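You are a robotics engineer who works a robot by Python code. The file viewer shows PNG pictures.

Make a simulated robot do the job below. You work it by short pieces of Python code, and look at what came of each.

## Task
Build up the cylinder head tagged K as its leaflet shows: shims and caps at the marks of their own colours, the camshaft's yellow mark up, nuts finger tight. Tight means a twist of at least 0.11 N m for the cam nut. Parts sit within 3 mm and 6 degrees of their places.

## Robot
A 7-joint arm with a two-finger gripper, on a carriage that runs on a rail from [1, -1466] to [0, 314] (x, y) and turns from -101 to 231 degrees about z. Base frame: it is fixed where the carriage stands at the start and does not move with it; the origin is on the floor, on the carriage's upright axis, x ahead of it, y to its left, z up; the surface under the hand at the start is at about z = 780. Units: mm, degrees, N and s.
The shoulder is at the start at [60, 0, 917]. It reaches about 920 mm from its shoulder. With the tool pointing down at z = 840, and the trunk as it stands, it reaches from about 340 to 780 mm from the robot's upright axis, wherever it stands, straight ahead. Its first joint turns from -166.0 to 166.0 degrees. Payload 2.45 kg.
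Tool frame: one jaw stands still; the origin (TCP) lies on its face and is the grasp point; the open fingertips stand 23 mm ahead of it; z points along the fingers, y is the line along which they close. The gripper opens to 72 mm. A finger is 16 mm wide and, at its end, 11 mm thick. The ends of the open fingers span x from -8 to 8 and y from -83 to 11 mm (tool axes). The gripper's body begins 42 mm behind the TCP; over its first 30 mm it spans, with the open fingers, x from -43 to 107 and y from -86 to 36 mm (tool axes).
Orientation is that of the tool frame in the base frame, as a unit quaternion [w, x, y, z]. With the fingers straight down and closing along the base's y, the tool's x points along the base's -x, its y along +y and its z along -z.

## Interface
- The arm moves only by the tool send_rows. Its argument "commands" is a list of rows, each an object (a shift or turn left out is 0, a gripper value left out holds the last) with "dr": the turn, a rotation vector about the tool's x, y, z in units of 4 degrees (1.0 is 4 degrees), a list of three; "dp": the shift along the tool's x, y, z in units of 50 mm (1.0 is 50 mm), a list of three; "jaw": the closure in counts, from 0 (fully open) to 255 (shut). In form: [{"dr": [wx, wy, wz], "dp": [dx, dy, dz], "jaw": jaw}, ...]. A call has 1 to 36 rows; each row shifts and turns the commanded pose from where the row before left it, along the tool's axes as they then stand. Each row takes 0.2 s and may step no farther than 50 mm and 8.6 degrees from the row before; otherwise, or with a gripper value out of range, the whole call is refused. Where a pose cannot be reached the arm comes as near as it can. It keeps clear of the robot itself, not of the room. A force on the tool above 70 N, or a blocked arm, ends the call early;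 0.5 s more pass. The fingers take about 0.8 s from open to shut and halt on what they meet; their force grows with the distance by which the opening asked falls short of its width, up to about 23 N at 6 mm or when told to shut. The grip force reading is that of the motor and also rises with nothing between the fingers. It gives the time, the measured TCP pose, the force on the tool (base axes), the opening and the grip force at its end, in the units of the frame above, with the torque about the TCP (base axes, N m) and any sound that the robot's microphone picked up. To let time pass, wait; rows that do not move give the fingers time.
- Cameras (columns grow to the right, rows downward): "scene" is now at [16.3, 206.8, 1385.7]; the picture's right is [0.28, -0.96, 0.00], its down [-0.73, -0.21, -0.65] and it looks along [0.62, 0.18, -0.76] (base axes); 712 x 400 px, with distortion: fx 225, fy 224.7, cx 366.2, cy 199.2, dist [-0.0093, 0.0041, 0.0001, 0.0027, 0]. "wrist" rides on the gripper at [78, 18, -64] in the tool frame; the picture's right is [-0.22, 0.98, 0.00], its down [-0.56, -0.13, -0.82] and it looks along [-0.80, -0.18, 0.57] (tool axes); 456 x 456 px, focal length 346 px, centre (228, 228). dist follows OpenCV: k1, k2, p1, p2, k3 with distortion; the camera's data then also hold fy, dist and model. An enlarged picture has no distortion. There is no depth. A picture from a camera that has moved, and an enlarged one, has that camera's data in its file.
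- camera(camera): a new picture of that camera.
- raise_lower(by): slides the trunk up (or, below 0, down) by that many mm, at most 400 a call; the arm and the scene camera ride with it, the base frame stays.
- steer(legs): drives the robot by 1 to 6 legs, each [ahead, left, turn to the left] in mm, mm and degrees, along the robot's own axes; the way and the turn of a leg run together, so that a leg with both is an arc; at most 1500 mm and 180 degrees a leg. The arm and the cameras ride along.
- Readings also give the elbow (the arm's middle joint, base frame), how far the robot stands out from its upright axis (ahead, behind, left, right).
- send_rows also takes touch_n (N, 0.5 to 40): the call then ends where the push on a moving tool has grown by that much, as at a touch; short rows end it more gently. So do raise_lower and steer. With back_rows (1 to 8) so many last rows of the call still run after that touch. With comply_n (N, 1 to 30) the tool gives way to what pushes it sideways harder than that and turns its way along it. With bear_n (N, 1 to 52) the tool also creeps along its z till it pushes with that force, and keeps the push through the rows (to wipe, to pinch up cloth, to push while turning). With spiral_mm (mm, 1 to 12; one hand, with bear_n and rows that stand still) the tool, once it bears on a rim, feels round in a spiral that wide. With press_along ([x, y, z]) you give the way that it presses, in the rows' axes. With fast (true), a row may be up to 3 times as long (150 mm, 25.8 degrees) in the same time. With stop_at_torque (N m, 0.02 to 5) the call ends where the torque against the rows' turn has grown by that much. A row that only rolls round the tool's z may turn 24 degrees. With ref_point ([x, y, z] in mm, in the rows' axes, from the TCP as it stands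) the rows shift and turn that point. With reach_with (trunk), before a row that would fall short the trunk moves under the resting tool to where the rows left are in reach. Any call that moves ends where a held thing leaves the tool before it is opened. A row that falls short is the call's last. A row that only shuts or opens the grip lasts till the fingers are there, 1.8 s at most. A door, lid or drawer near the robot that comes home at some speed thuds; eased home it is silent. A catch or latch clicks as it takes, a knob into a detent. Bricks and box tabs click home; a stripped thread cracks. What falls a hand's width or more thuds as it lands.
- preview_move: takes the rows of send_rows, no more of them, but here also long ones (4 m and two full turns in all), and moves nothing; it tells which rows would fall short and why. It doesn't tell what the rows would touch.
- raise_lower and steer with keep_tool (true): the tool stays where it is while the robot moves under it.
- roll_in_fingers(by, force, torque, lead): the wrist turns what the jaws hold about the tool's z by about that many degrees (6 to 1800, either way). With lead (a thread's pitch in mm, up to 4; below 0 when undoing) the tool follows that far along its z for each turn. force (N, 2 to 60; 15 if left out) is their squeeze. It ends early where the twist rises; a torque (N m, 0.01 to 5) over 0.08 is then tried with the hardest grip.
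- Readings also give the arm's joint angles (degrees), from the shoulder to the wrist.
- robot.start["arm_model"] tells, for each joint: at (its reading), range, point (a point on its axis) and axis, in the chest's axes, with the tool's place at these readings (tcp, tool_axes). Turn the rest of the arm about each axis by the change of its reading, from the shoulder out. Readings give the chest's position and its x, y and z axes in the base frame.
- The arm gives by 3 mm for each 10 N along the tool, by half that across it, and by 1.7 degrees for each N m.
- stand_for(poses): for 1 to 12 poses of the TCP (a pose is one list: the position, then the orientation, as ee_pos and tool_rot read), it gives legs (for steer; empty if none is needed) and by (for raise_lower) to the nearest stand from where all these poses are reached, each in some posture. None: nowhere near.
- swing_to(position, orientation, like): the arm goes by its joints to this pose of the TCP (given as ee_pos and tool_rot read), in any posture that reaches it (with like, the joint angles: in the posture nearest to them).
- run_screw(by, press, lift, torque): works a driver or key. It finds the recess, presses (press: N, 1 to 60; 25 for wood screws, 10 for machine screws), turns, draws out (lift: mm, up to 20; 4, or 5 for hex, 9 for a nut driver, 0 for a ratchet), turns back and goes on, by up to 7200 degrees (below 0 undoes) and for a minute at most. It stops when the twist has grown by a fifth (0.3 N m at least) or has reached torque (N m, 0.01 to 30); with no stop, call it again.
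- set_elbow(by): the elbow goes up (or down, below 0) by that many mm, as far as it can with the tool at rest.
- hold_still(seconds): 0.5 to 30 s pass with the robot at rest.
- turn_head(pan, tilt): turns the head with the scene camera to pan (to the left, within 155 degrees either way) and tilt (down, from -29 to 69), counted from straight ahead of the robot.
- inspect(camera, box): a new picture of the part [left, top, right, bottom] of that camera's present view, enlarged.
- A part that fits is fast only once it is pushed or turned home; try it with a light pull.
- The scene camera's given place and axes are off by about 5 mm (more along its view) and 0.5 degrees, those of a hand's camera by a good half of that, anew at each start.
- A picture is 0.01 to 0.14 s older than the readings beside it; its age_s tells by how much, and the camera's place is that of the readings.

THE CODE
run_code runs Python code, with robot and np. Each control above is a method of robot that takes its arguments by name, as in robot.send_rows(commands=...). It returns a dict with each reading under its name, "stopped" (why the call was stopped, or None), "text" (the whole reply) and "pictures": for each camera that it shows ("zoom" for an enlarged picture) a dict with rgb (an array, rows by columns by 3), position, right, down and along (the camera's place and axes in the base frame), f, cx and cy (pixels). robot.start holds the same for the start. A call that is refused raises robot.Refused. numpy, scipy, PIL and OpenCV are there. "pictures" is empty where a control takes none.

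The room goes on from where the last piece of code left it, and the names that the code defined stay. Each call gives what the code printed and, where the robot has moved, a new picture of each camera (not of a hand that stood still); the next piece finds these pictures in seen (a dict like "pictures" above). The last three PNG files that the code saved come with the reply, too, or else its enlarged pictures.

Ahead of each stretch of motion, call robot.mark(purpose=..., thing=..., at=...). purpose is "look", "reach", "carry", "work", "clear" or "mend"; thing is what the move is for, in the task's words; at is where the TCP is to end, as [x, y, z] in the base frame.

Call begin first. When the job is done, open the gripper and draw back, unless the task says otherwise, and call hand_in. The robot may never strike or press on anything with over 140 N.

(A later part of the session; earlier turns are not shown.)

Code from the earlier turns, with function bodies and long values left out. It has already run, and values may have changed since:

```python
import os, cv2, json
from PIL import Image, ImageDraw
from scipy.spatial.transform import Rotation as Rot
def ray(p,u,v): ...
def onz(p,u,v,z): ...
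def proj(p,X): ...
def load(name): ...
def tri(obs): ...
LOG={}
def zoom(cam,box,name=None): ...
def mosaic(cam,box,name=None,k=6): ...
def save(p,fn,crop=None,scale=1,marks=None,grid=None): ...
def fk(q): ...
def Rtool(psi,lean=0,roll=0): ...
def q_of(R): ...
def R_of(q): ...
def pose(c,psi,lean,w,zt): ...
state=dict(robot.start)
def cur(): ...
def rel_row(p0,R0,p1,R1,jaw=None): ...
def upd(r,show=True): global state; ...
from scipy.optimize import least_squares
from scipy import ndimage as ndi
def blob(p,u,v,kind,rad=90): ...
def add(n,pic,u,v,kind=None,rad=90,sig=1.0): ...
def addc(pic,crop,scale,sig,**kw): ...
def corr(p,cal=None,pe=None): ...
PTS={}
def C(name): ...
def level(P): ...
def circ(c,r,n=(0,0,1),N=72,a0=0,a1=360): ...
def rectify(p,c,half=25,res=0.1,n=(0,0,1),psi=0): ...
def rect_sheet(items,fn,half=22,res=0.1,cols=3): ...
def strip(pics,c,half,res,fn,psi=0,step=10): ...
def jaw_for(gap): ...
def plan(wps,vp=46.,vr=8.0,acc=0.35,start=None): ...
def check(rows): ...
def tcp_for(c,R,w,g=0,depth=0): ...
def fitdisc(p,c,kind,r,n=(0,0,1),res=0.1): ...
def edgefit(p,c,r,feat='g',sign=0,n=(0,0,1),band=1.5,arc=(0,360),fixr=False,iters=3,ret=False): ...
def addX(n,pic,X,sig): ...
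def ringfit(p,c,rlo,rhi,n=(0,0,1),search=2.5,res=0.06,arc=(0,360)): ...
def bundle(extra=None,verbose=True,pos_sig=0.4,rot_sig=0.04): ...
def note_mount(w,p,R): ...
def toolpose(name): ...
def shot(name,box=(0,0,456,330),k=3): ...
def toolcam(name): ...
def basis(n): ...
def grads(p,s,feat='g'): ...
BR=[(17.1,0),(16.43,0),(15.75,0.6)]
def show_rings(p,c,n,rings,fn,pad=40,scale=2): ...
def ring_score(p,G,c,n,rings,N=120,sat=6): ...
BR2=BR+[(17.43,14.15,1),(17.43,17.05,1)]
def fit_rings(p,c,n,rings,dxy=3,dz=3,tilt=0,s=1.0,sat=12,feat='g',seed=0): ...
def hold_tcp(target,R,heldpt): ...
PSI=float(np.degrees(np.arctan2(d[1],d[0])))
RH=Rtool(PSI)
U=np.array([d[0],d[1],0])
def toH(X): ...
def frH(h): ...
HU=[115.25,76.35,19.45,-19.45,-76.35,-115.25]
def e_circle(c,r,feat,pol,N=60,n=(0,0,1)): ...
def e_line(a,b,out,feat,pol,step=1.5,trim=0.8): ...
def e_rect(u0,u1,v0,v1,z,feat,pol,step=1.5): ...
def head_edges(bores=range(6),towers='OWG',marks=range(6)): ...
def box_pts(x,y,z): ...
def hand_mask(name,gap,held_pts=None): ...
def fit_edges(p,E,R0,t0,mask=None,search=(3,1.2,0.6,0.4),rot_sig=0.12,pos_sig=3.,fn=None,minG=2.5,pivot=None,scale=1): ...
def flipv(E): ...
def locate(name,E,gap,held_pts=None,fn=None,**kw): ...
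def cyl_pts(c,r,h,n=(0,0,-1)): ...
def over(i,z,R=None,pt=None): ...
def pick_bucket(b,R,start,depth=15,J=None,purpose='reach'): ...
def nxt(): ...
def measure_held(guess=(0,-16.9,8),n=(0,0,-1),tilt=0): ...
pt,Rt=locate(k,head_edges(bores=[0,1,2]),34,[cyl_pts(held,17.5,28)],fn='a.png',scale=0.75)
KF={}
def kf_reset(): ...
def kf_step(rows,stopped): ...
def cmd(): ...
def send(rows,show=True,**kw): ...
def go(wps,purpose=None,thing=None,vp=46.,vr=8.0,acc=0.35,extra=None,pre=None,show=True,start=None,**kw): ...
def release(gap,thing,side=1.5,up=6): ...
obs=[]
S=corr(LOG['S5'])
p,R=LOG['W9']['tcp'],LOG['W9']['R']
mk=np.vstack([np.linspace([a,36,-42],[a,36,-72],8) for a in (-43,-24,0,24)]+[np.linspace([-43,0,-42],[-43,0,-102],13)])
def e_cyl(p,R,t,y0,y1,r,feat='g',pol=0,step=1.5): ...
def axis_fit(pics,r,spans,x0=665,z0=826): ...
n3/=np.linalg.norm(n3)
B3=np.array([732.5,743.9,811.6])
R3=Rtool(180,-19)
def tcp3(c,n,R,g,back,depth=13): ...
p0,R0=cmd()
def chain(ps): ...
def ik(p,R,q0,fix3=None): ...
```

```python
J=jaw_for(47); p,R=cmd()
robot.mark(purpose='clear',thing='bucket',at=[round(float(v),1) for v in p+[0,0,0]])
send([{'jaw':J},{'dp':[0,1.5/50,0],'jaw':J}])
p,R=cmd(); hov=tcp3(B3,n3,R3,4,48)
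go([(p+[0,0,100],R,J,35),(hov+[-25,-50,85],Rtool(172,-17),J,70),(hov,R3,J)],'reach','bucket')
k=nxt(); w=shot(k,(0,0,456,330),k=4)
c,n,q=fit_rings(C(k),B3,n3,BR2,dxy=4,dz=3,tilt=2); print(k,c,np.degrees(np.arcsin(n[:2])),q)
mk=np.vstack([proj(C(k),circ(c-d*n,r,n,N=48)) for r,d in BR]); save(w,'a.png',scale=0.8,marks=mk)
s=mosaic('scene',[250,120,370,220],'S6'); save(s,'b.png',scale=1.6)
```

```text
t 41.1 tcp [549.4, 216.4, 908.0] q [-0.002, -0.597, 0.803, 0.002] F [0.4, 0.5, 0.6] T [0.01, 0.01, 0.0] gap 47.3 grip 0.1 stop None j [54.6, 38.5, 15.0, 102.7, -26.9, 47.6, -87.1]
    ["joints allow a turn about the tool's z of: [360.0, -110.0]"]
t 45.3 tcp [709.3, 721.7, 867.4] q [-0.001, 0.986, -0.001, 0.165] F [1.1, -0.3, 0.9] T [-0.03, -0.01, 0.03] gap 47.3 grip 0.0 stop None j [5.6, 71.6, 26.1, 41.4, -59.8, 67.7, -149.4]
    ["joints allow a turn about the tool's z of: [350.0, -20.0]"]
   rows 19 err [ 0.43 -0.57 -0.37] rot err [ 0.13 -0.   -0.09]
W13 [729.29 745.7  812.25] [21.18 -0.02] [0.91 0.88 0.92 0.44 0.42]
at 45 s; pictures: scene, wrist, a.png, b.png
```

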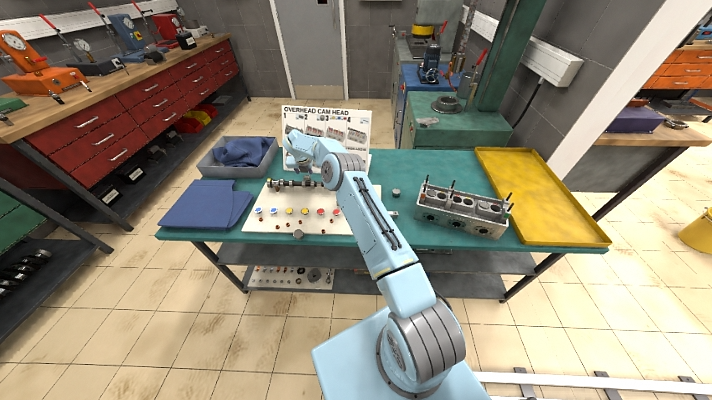

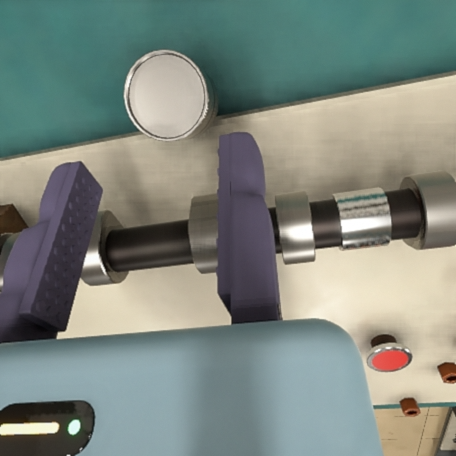

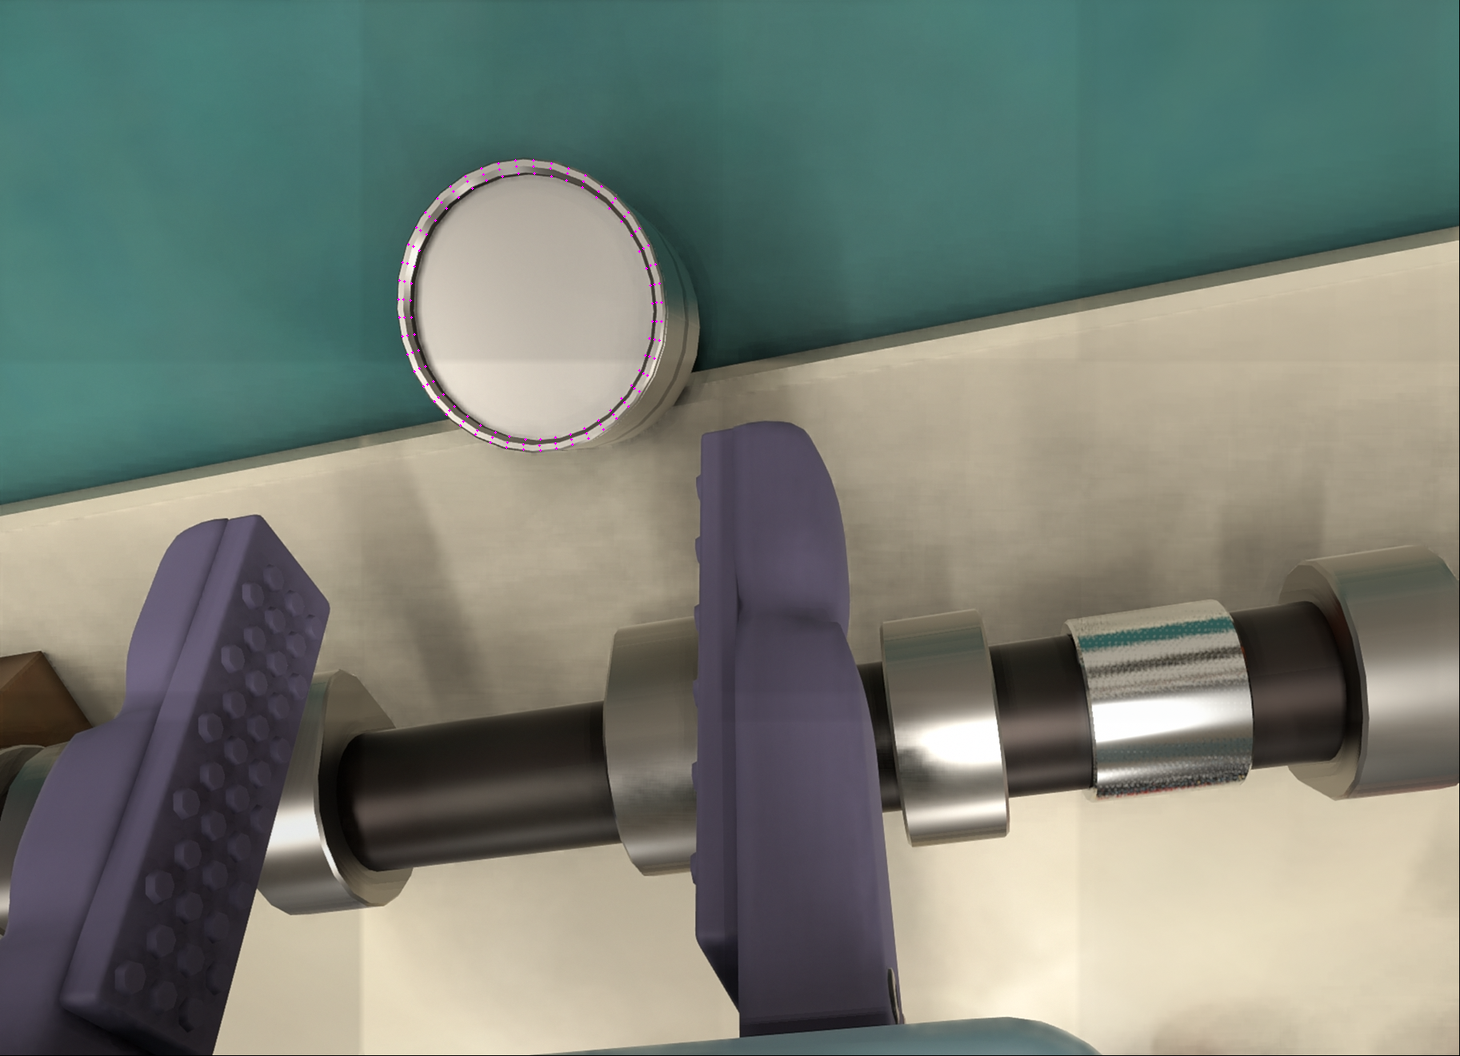

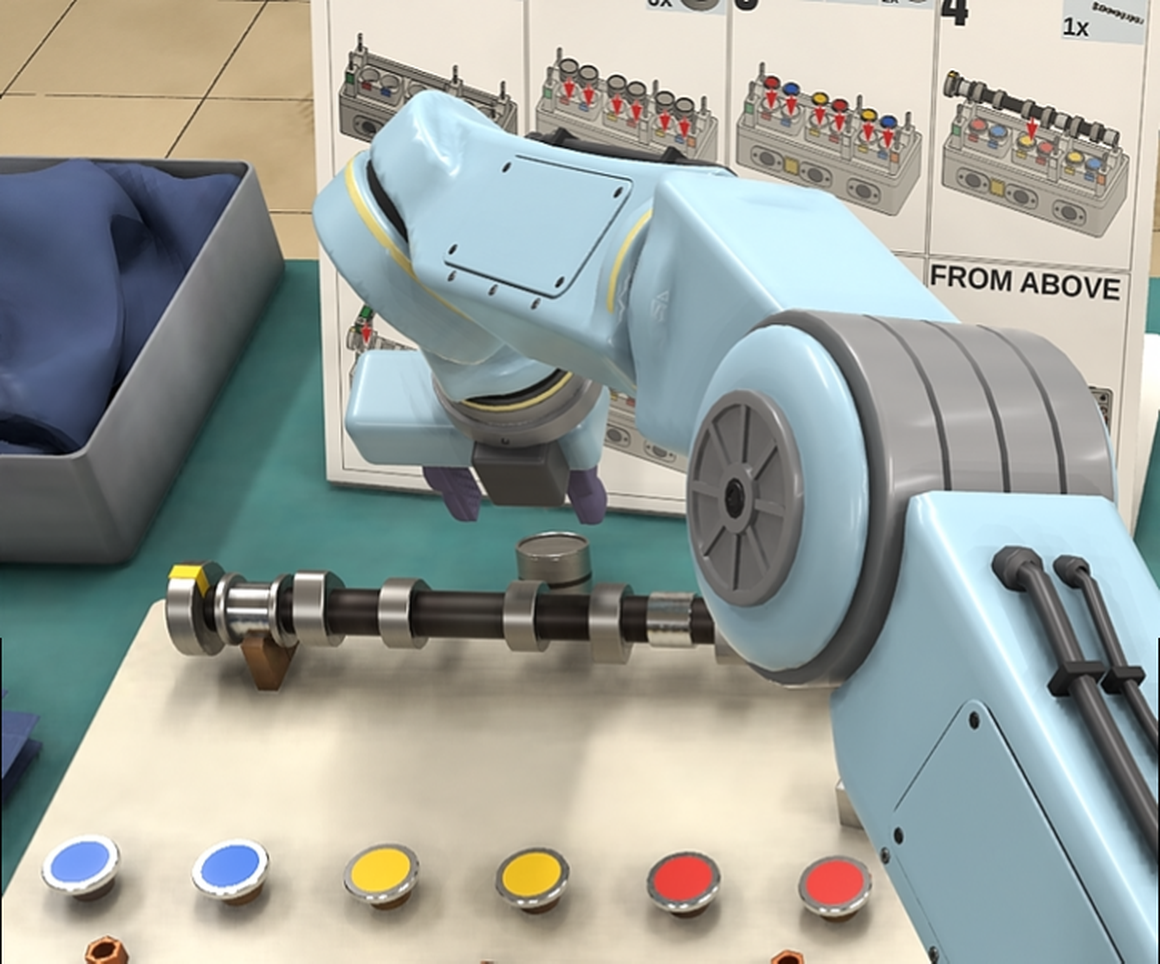

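```python
k13=k; c13,_,q=fit_rings(C(k13),c,n3,BR,dxy=1,dz=2); print(c13,q)
axis_fit([k13],10.75,[(-76,-72),(-46,-42),(25,45)]); 
J=jaw_for(47)
r=go([(tcp3(c13,n3,R3,3,16),R3,J,6),(tcp3(c13,n3,R3,0.6,0),R3,J)],'reach','bucket',start=toolpose(k13),vp=14,acc=0.5,touch_n=5)
assert not r['stopped']
send([{'jaw':255}])
nt=R3.inv().apply(n3); g=R3.inv().apply(c13-tcp3(c13,n3,R3,-0.5,0)); print(g,np.degrees(np.arcsin(nt[:2])))
k=nxt(); shot(k,(60,70,260,280),k=4)
held,nh,q=fit_rings(toolcam(k),g,nt,BR2,dxy=3.5,tilt=3); print('held',held,np.degrees(np.arcsin(nh[:2])),q)
show_rings(toolcam(k),held,nh,[r[:2] for r in BR2],'a.png',pad=80,scale=1.8)
```

```text
[729.19 745.77 812.09] [0.89 0.86 0.89]
W13 (-76, -72) mid -0.85 width 21.40 [-0.8  0.6]
W13 (-46, -42) mid -0.80 width 21.40 [-0.8  0.6]
W13 (25, 45) mid -0.77 width 21.45 [-0.8  0.6]
t 47.6 tcp [721.1, 725.7, 822.6] q [0.001, 0.986, -0.001, 0.165] F [0.4, 0.0, -0.1] T [0.0, 0.0, -0.01] gap 47.3 grip 0.1 stop None j [3.9, 79.0, 25.6, 31.7, -59.5, 68.6, -152.8]
    ["joints allow a turn about the tool's z of: [340.0, -20.0]"]
   rows 5 err [-0.09 -1.84 -0.27] rot err [-0.09 -0.   -0.13]
t 48.5 tcp [722.6, 726.6, 823.2] q [0.001, 0.986, -0.001, 0.165] F [-0.4, -0.4, 0.1] T [-0.02, 0.01, 0.03] gap 34.2 grip 22.2 stop None j [3.8, 79.3, 25.5, 31.0, -59.4, 68.9, -153.1]
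    ['mean force: [0.24, 0.0, 0.22]', "joints allow a turn about the tool's z of: [340.0, -20.0]"]
[  4.06 -17.13  12.8 ] [38.3  -0.57]
held [  4.51 -16.99  12.82] [39.92  1.02] [0.78 0.71 0.82 0.12 0.12]
at 49 s; pictures: scene, wrist, a.png
```

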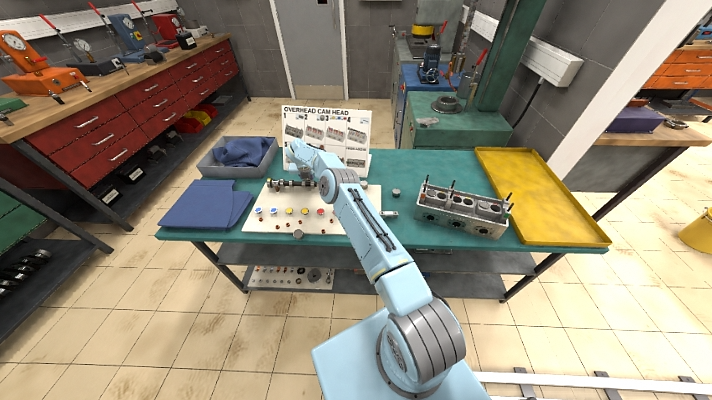

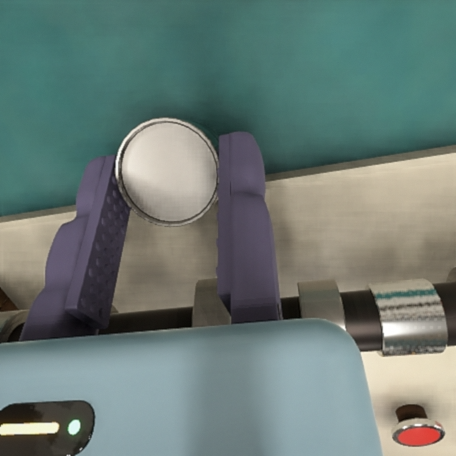

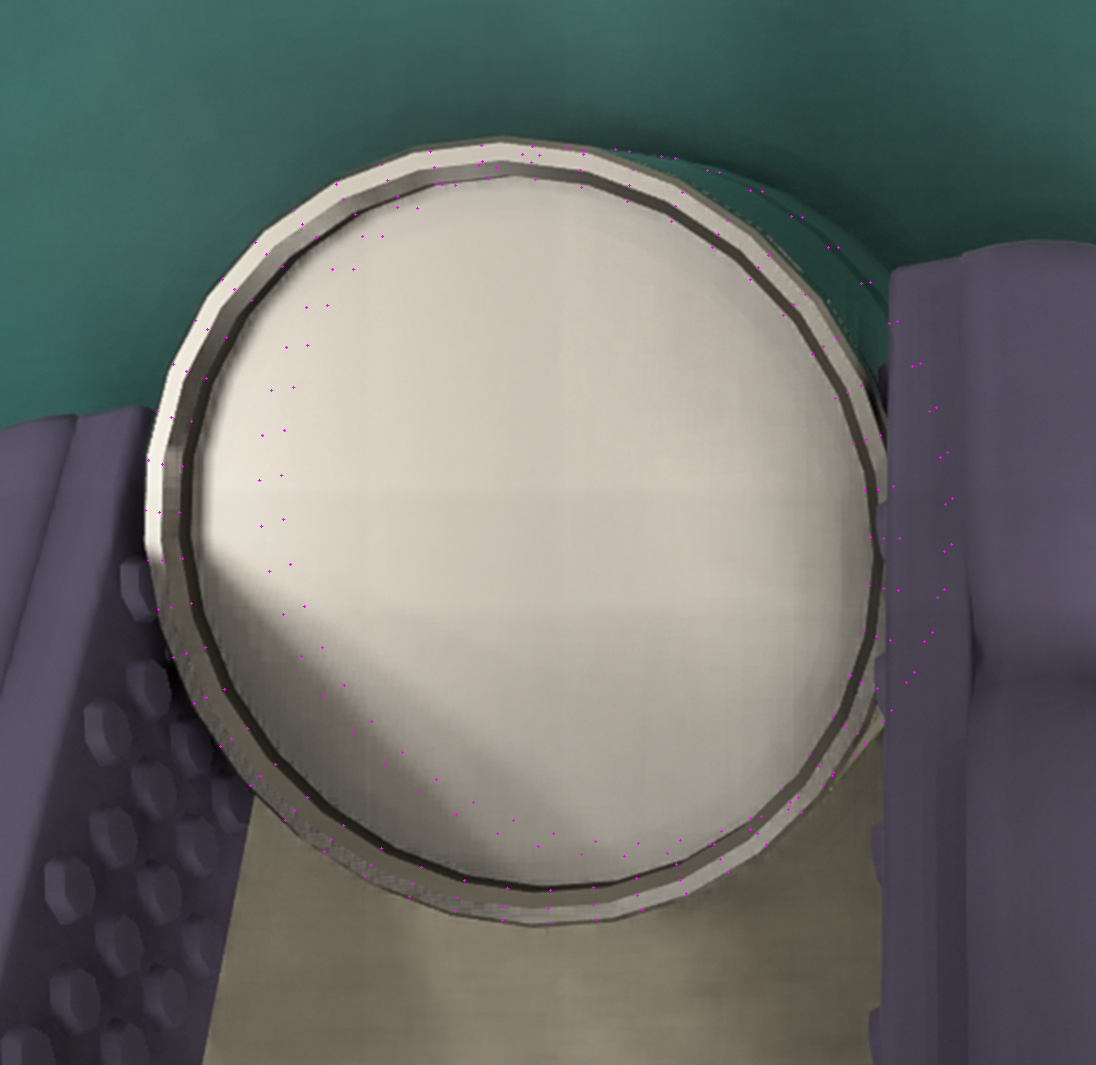

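```python
p,R=cmd()
go([(p+[-8,0,38],R,255)],'carry','bucket',vp=20,extra=[{'jaw':255}])
k=nxt(); shot(k,(60,70,260,280),k=4)
nt=np.array([np.sin(np.radians(38.5)),0,-np.cos(np.radians(38.5))])
h2,_,q=fit_rings(toolcam(k),held,nt,BR,dxy=1.5,dz=1.5); print('held',h2,q)
assert np.linalg.norm(h2-held)<0.7
held=h2; foot=held-28*nt
Re=Rtool(PSI-90,-38.5); print(Re.apply(nt))
hv=over(3,24,Re); p,R=cmd()
go([(p+[-20,-15,60],Rtool(172,-19),255,45),((630,480,985),Rtool(100,-22),255,100),((580,260,1005),Rtool(25,-32),255,80),(hv+[0,0,62],Re,255,45),(hv,Re,255)],'carry','bucket',vp=42,acc=0.3)
k=nxt(); w=shot(k,(0,0,456,330),k=4); kh=k
h3,n,q=fit_rings(toolcam(k),held,nt,BR,dxy=1.5,dz=1.5); print('held',h3,q)
pt,Rt=locate(k,head_edges(bores=[1,2,3,5]),34,[cyl_pts(held,17.5,28,nt)],fn='a.png',scale=0.75)
print(pt,np.degrees((Rt*Re.inv()).as_rotvec()),'foot',toH(pt+Rt.apply(foot))-[HU[3],0,0])
show_rings(toolcam(k),held,nt,[(17.43,14.15),(17.43,17.05),(17.43,27.3),(17.1,0)],'b.png',pad=60,scale=2.2)
```

```text
t 49.8 tcp [713.2, 726.9, 860.4] q [0.001, 0.986, 0.0, 0.165] F [-0.4, 0.8, -1.5] T [-0.02, -0.01, 0.0] gap 34.2 grip 22.9 stop None j [4.4, 73.9, 25.2, 36.9, -59.0, 69.2, -151.6]
    ["joints allow a turn about the tool's z of: [340.0, -20.0]"]
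   rows 6 err [-1.12  0.27 -0.85] rot err [-0.03  0.    0.06]
held [  4.73 -16.91  12.5 ] [0.75 0.65 0.72]
[-0. -0.  1.]
t 56.3 tcp [545.4, 95.0, 939.6] q [-0.327, 0.14, 0.933, 0.051] F [0.3, -0.4, 0.2] T [0.02, -0.04, 0.02] gap 34.2 grip 22.9 stop None j [48.0, 57.7, -15.1, 62.4, -37.9, 123.0, -56.8]
    ["joints allow a turn about the tool's z of: [290.0, -130.0]"]
   rows 30 err [ 0.67 -0.75 -0.02] rot err [0.24 0.09 0.05]
held [  4.83 -16.75  12.22] [0.63 0.55 0.48]
   fit: shift [ 0.47 -0.55 -0.09] +- [0.21 0.12 0.07] rot [-0.07  0.06  0.02] n 299 inl 256
[544.78  96.07 939.57] [ 0.22 -0.01 -0.08] foot [ 0.46 -0.11 23.9 ]
at 56 s; pictures: scene, wrist, a.png, b.png
```

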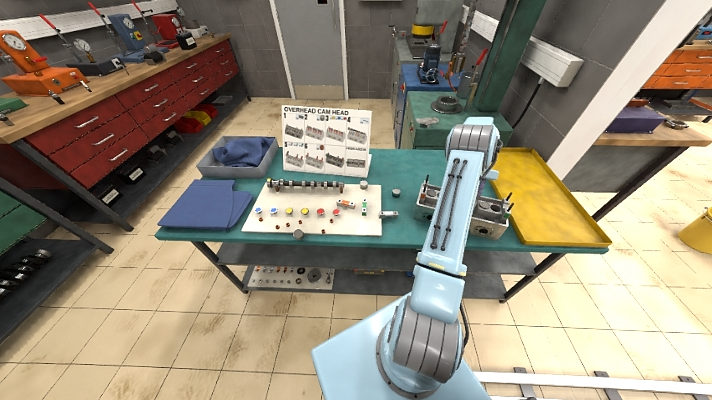

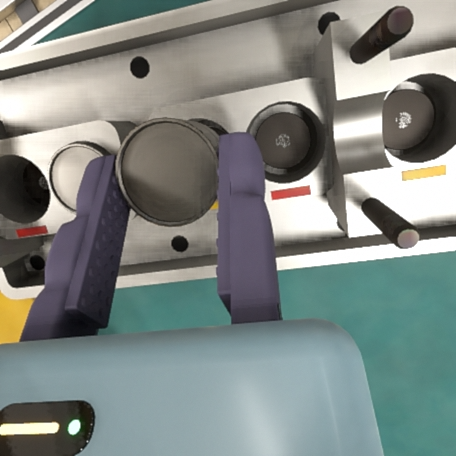

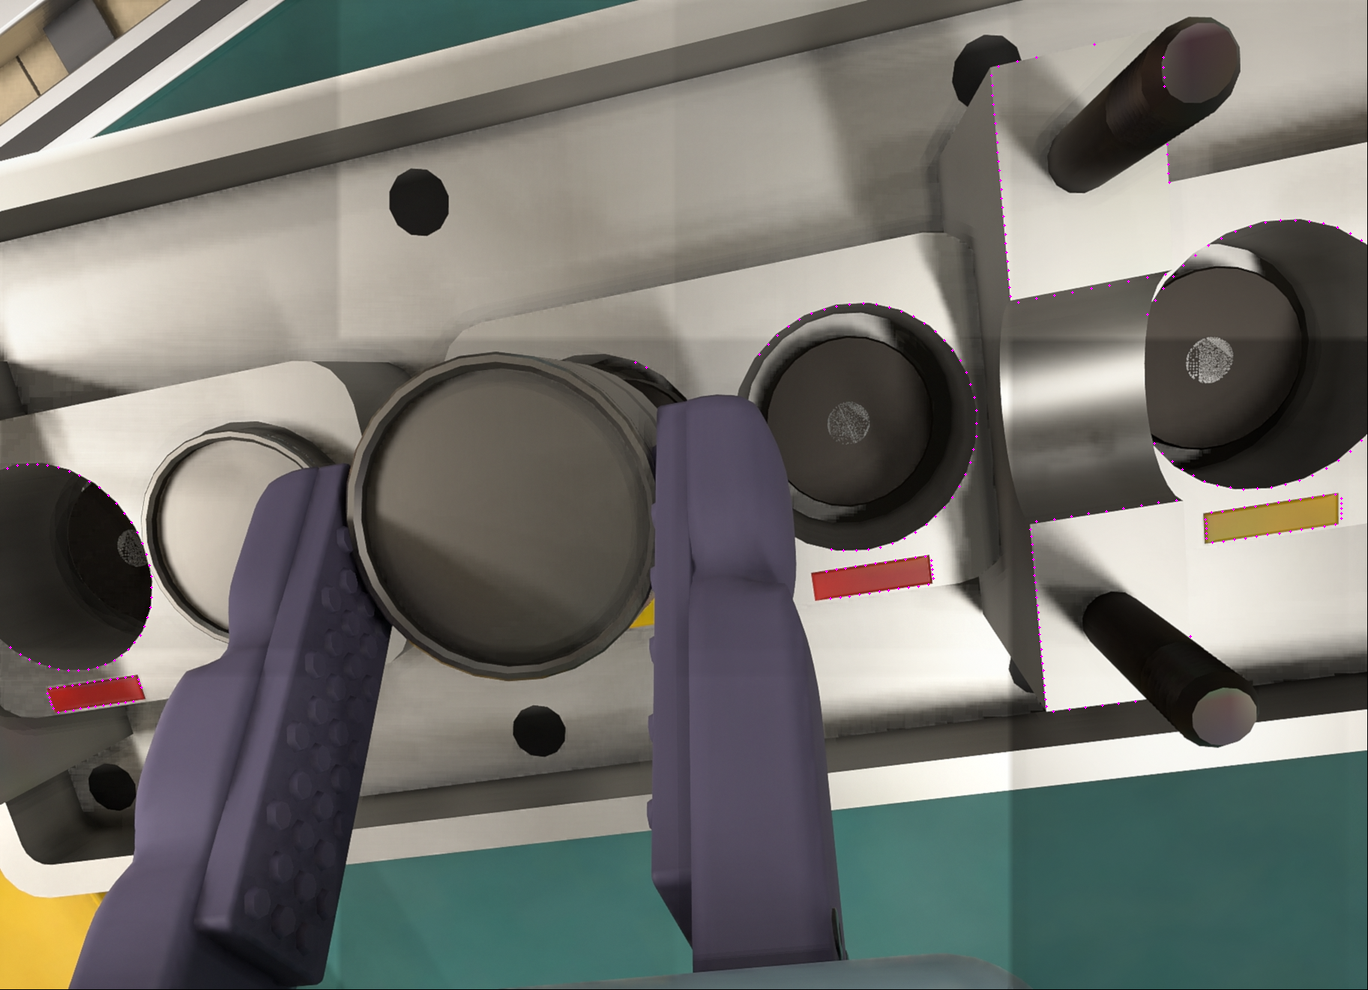

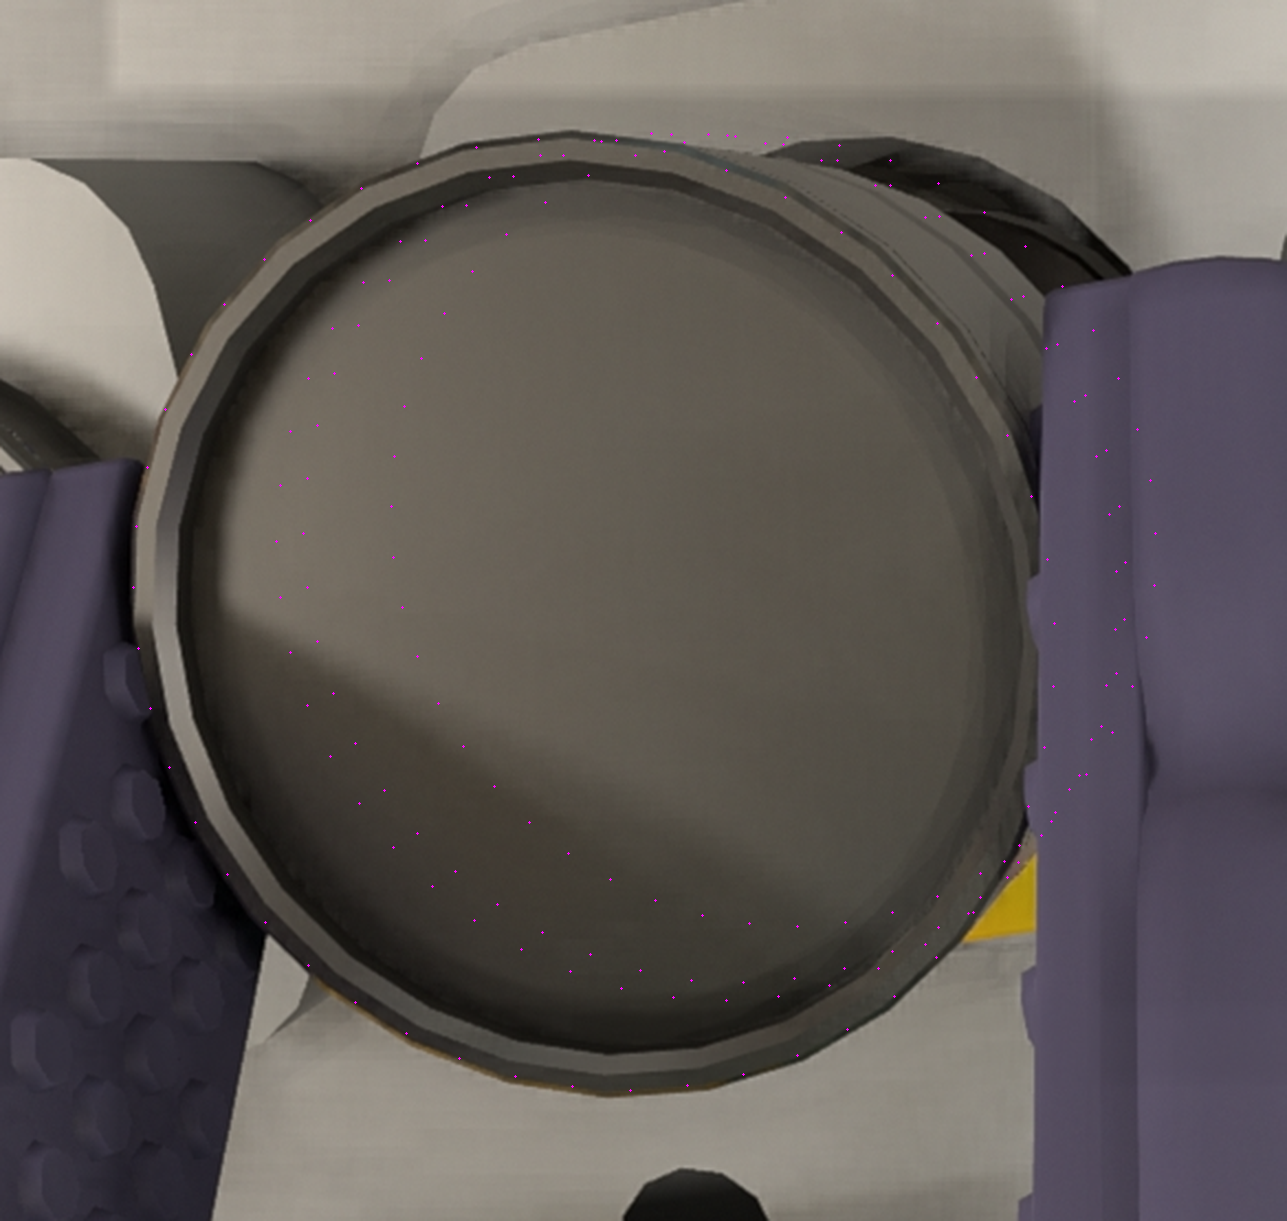

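```python
tc=toolcam(kh); ims=[]
x0,y0=None,None
for a in (40,41.5,43,44.5):
    n=np.array([np.sin(np.radians(a)),0,-np.cos(np.radians(a))])
    c,_,q=fit_rings(tc,held,n,BR,dxy=0.8,dz=1.5); print(a,c,q)
    mk=np.vstack([proj(tc,circ(c-d*n,r,n,N=144)) for r,d in [(17.43,14.15),(17.43,17.05),(17.43,27.2)]])
    save(tc,'t.png',crop=[720,450,900,610],scale=4,marks=mk); ims.append(np.array(Image.open('t.png')))
os.remove('t.png')
Image.fromarray(np.vstack([np.hstack(ims[:2]),np.hstack(ims[2:])])).save('a.png')
```

```text
40 [  4.73 -16.86  12.44] [0.61 0.56 0.52]
41.5 [  4.6  -17.01  12.74] [0.57 0.56 0.51]
43 [  4.57 -17.08  12.87] [0.5  0.49 0.46]
44.5 [  5.74 -16.39  12.09] [0.43 0.42 0.55]
at 56 s; pictures: a.png
```

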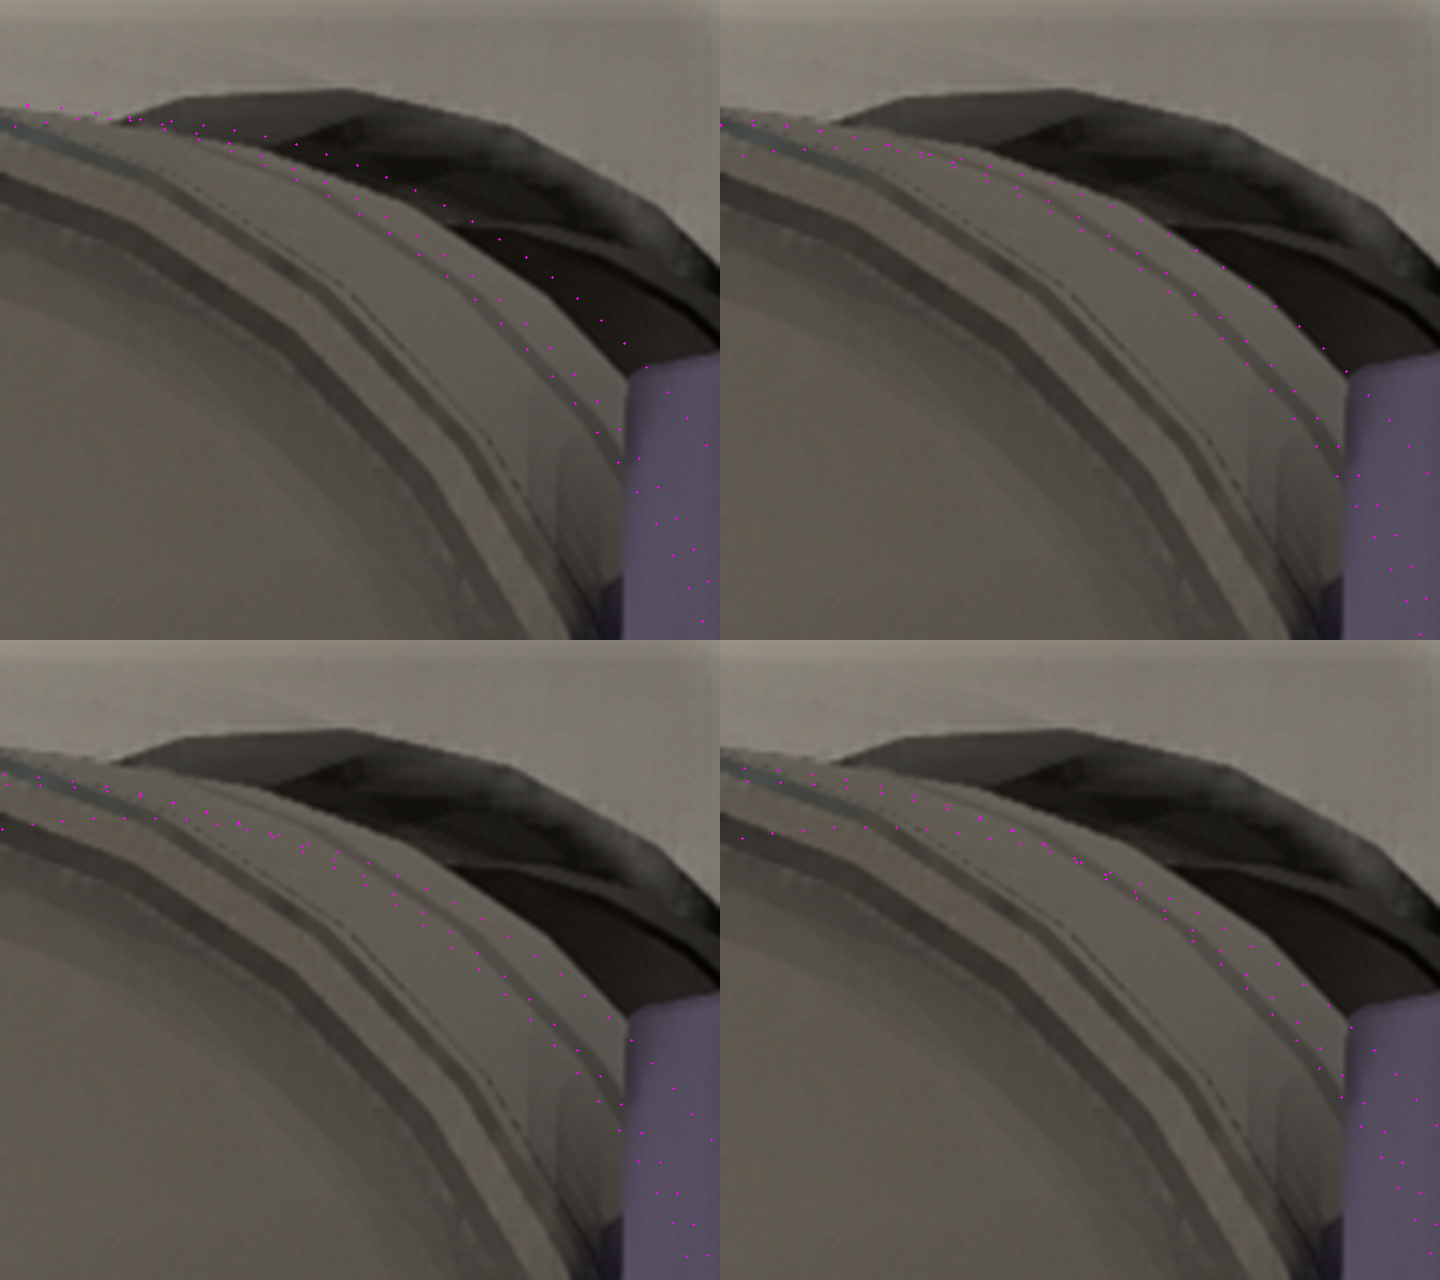

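```python
a=41.2; nt=np.array([np.sin(np.radians(a)),0,-np.cos(np.radians(a))]); held=np.array([4.62,-17.0,12.7]); foot=held-28*nt; Re=Rtool(PSI-90,-a)
r=go([(over(3,9,Re),Re,255,4),(over(3,-8.5,Re),Re,255)],'carry','bucket',start=(pt,Rt),vp=5,acc=0.6,touch_n=6)
k=nxt(); w=shot(k,(0,0,456,330),k=3)
pt,Rt=locate(k,head_edges(bores=[1,2,5]),34,[cyl_pts(held,17.5,28,nt)])
print('foot',toH(pt+Rt.apply(foot))-[HU[3],0,0])
# the other tilted bucket
n6=np.array([-np.sin(np.radians(21)),0,np.cos(np.radians(21))]); obs=[]
for pic in ('S4mat','S2mat','Z3','W1m'):
    c,n,q=fit_rings(C(pic),PTS['b6'],n6,BR2 if pic!='W1m' else BR,dxy=2.5,dz=0.01,tilt=4,s=0.7); print(pic,c,np.degrees(np.arcsin(n[:2])),q); obs.append((C(pic),*proj(C(pic),c)[0]))
print(tri(obs),PTS['b6'])
```

```text
t 58.5 tcp [545.3, 95.2, 906.3] q [-0.347, 0.14, 0.926, 0.053] F [2.5, 1.5, -0.4] T [0.05, -0.06, 0.02] gap 34.2 grip 22.6 stop None j [48.2, 61.5, -14.9, 61.1, -37.8, 122.7, -56.4]
    ["joints allow a turn about the tool's z of: [290.0, -130.0]"]
   rows 8 err [ 0.2  -0.53 -0.49] rot err [ 0.02 -0.12 -0.03]
   fit: shift [-0.02  0.23 -0.19] +- [0.23 0.14 0.1 ] rot [-0.06  0.    0.04] n 183 inl 159
foot [-0.2   0.14 -9.02]
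S4mat [412.51 708.7  809.67] [-24.94  -3.99] [0.79 0.69 0.61 0.39 0.5 ]
S2mat [412.26 708.35 809.6 ] [-24.94  -3.99] [0.81 0.68 0.58 0.42 0.52]
Z3 [412.27 708.93 809.58] [-23.1  -4. ] [0.69 0.7  0.65 0.76 0.67]
W1m [412.65 707.72 809.75] [-16.99  -2.09] [0.2  0.29 0.25]
(array([411.74, 707.98, 810.66]), [0.3, 0.3, 0.2, 0.5]) [412.68 708.36 809.75]
at 58 s; pictures: scene, wrist, 341_zoom.png, 342_zoom.png, 343_zoom.png
```

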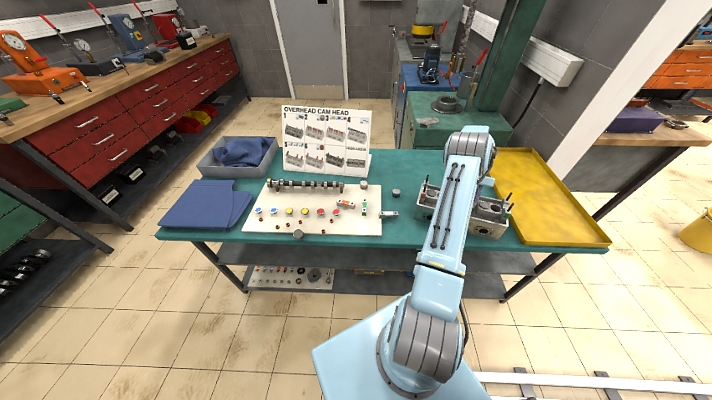

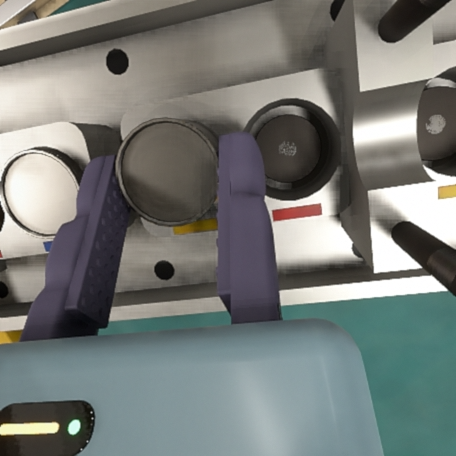

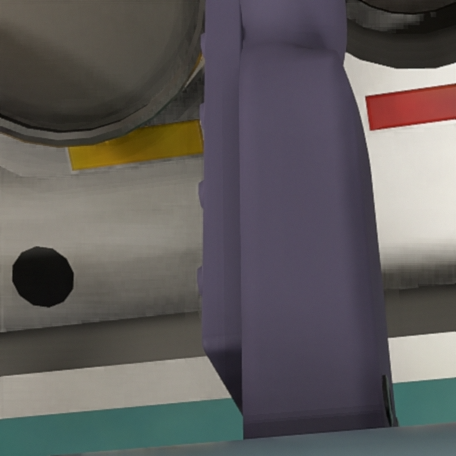

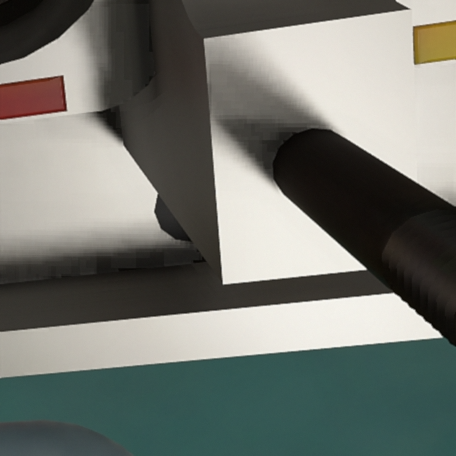

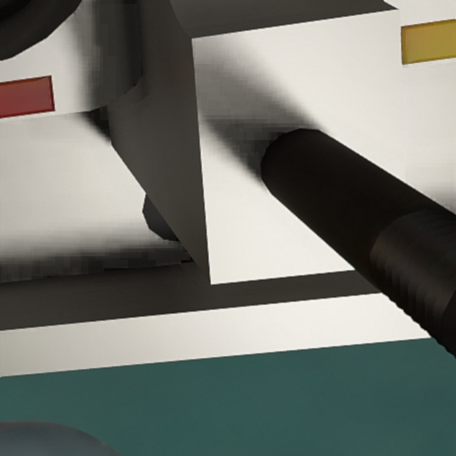

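```python
J=jaw_for(41.5); p,R=cmd()
robot.mark(purpose='clear',thing='bucket',at=[round(float(v),1) for v in p])
send([{'jaw':J},{'dp':[0,2/50,0],'jaw':J}])
p,R=cmd(); B6=np.array([412,708.3,810.3]); R6=Rtool(0,22.5); n6=R6.apply([0,0,-1]); J2=jaw_for(47)
hov=tcp_for(B6,R6,35,4,-32)
go([(p+[0,0,105],R,J,40),((470,430,1000),Rtool(-8,-5),J2,120),(hov+n6*60+[0,-15,0],Rtool(0,20),J2,55),(hov,R6,J2)],'reach','bucket')
k=nxt(); w=shot(k,(0,0,456,330),k=4); k6=k
c,n,q=fit_rings(C(k),B6,n6,BR2,dxy=4,dz=3,tilt=4); print(k,c,np.degrees(np.arcsin(n[:2])),q)
show_rings(C(k),c,n,[r[:2] for r in BR2],'a.png',pad=100,scale=1.8)
s=mosaic('scene',[410,165,520,245],'S7'); save(s,'b.png',scale=1.8)
```

```text
t 59.6 tcp [546.5, 96.3, 906.4] q [-0.347, 0.14, 0.926, 0.053] F [0.8, -0.6, 0.3] T [-0.02, 0.03, -0.02] gap 41.6 grip 0.0 stop None j [48.1, 61.5, -14.9, 61.1, -37.8, 122.8, -56.3]
    ["joints allow a turn about the tool's z of: [290.0, -130.0]"]
t 64.0 tcp [392.8, 731.9, 863.1] q [0.194, 0.003, 0.981, 0.0] F [0.1, -0.1, 0.3] T [-0.01, 0.01, 0.02] gap 47.2 grip 0.0 stop None j [-43.3, 43.5, -25.0, 111.7, -10.8, 17.6, 58.5]
    ["joints allow a turn about the tool's z of: [200.0, -280.0]"]
   rows 20 err [1.85 2.1  1.99] rot err [ 0.07  0.13 -0.34]
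W18 [408.86 706.79 811.91] [-21.62  -0.05] [0.82 0.87 0.93 0.69 0.54]
at 64 s; pictures: scene, wrist, a.png, b.png
```

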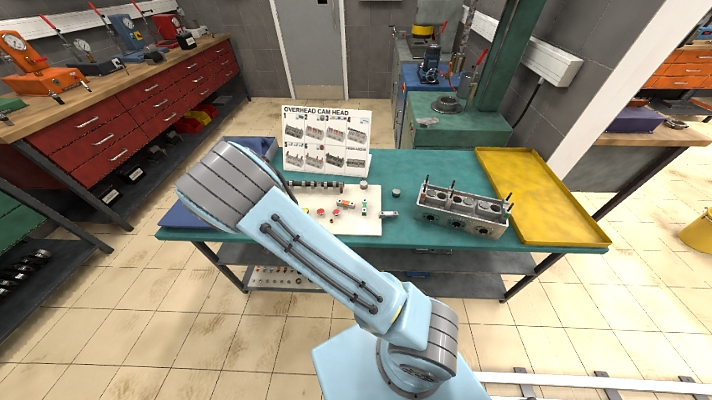

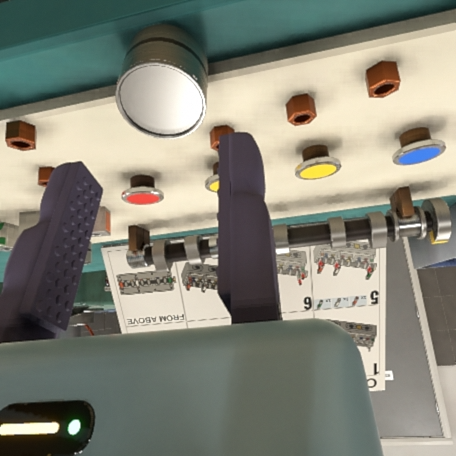

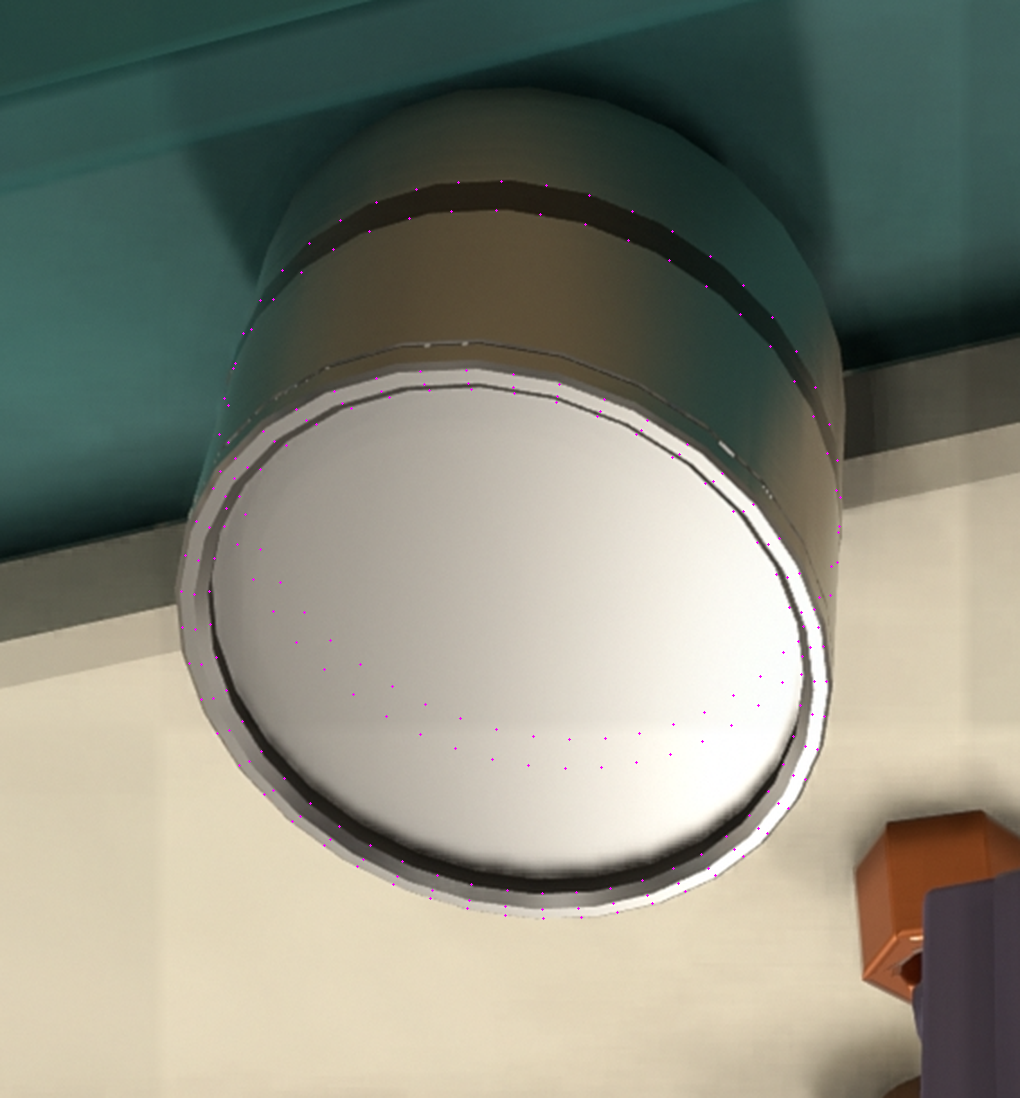

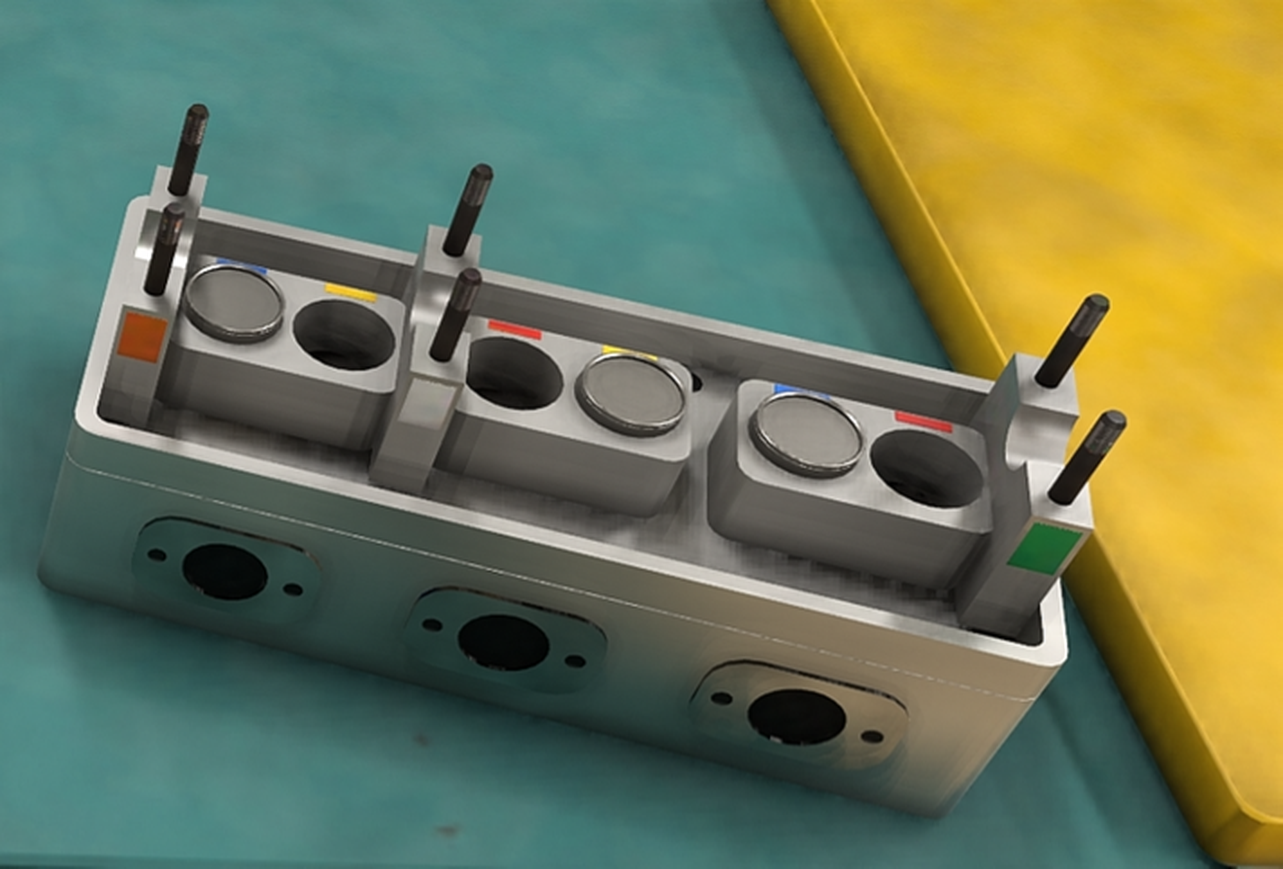

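```python
R6=Rtool(0,21.6)
pick_bucket(c,R6,toolpose(k6))
held,nh,k=measure_held(tilt=2)
assert 33<state['finger_gap']<35.5 and 5<held[2]<10.5
a=np.degrees(np.arcsin(nh[0])); a=a if abs(a)>0.7 else 0; nt=np.array([np.sin(np.radians(a)),0,-np.cos(np.radians(a))]); foot=held-28*nt; Re=Rtool(PSI,-a)
def carry_to_bore(i,du,via,lift,filled):
    global pt,Rt
    p,R=cmd(); hv=over(i,24,Re)+du*U
    go([(p+lift,None,255,45),(via,None,255,120),(hv+[0,0,72],Re,255,45),(hv,Re,255)],'carry','bucket',vp=42,acc=0.28)
    k=nxt(); shot(k,(0,0,340,330),k=4)
    c,n,q=fit_rings(toolcam(k),held,nt,BR2,dxy=1.5,dz=1.5); print('held',c,q)
    pt,Rt=locate(k,head_edges(bores=[j for j in range(6) if j not in filled]),34,[cyl_pts(held,17.5,28)],fn='a.png',scale=0.6)
    print(pt,np.degrees((Rt*Re.inv()).as_rotvec()),'foot',toH(pt+Rt.apply(foot))-[HU[i],0,0])
carry_to_bore(2,-3,(490,380,1005),np.array([-15,0,70]),[0,3,4])
```

```text
t 66.0 tcp [404.9, 724.9, 818.3] q [0.188, -0.001, 0.982, -0.001] F [0.7, -0.5, -0.4] T [0.0, 0.0, -0.03] gap 34.3 grip 22.5 stop None j [-39.9, 48.5, -22.8, 110.9, -9.0, 12.3, 58.9]
    ["joints allow a turn about the tool's z of: [200.0, -280.0]"]
   rows 6 err [-1.02  0.01 -1.05] rot err [-0.13 -0.08  0.09]
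held [ -0.51 -17.18   7.9 ] [-0.02 -0.05] [0.63 0.65 0.72 0.75 0.66]
t 70.6 tcp [522.4, 123.7, 939.8] q [0.0, -0.593, 0.805, 0.002] F [0.0, 0.0, 0.0] T [-0.02, -0.01, 0.01] gap 34.1 grip 22.4 stop None j [66.5, 36.0, 16.5, 100.7, -27.4, 53.0, -99.9]
    ["joints allow a turn about the tool's z of: [360.0, -90.0]"]
   rows 21 err [-0.41  1.83 -0.88] rot err [ 0.18  0.14 -0.06]
held [ -0.49 -17.15   7.93] [0.68 0.6  0.62 0.68 0.71]
   fit: shift [ 0.02 -0.02  0.69] +- [0.17 0.12 0.18] rot [0.07 0.05 0.04] n 146 inl 126
[521.96 123.23 939.93] [ 0.13  0.05 -0.16] foot [-1.94 -1.27 23.23]
at 71 s; pictures: scene, wrist, a.png
```

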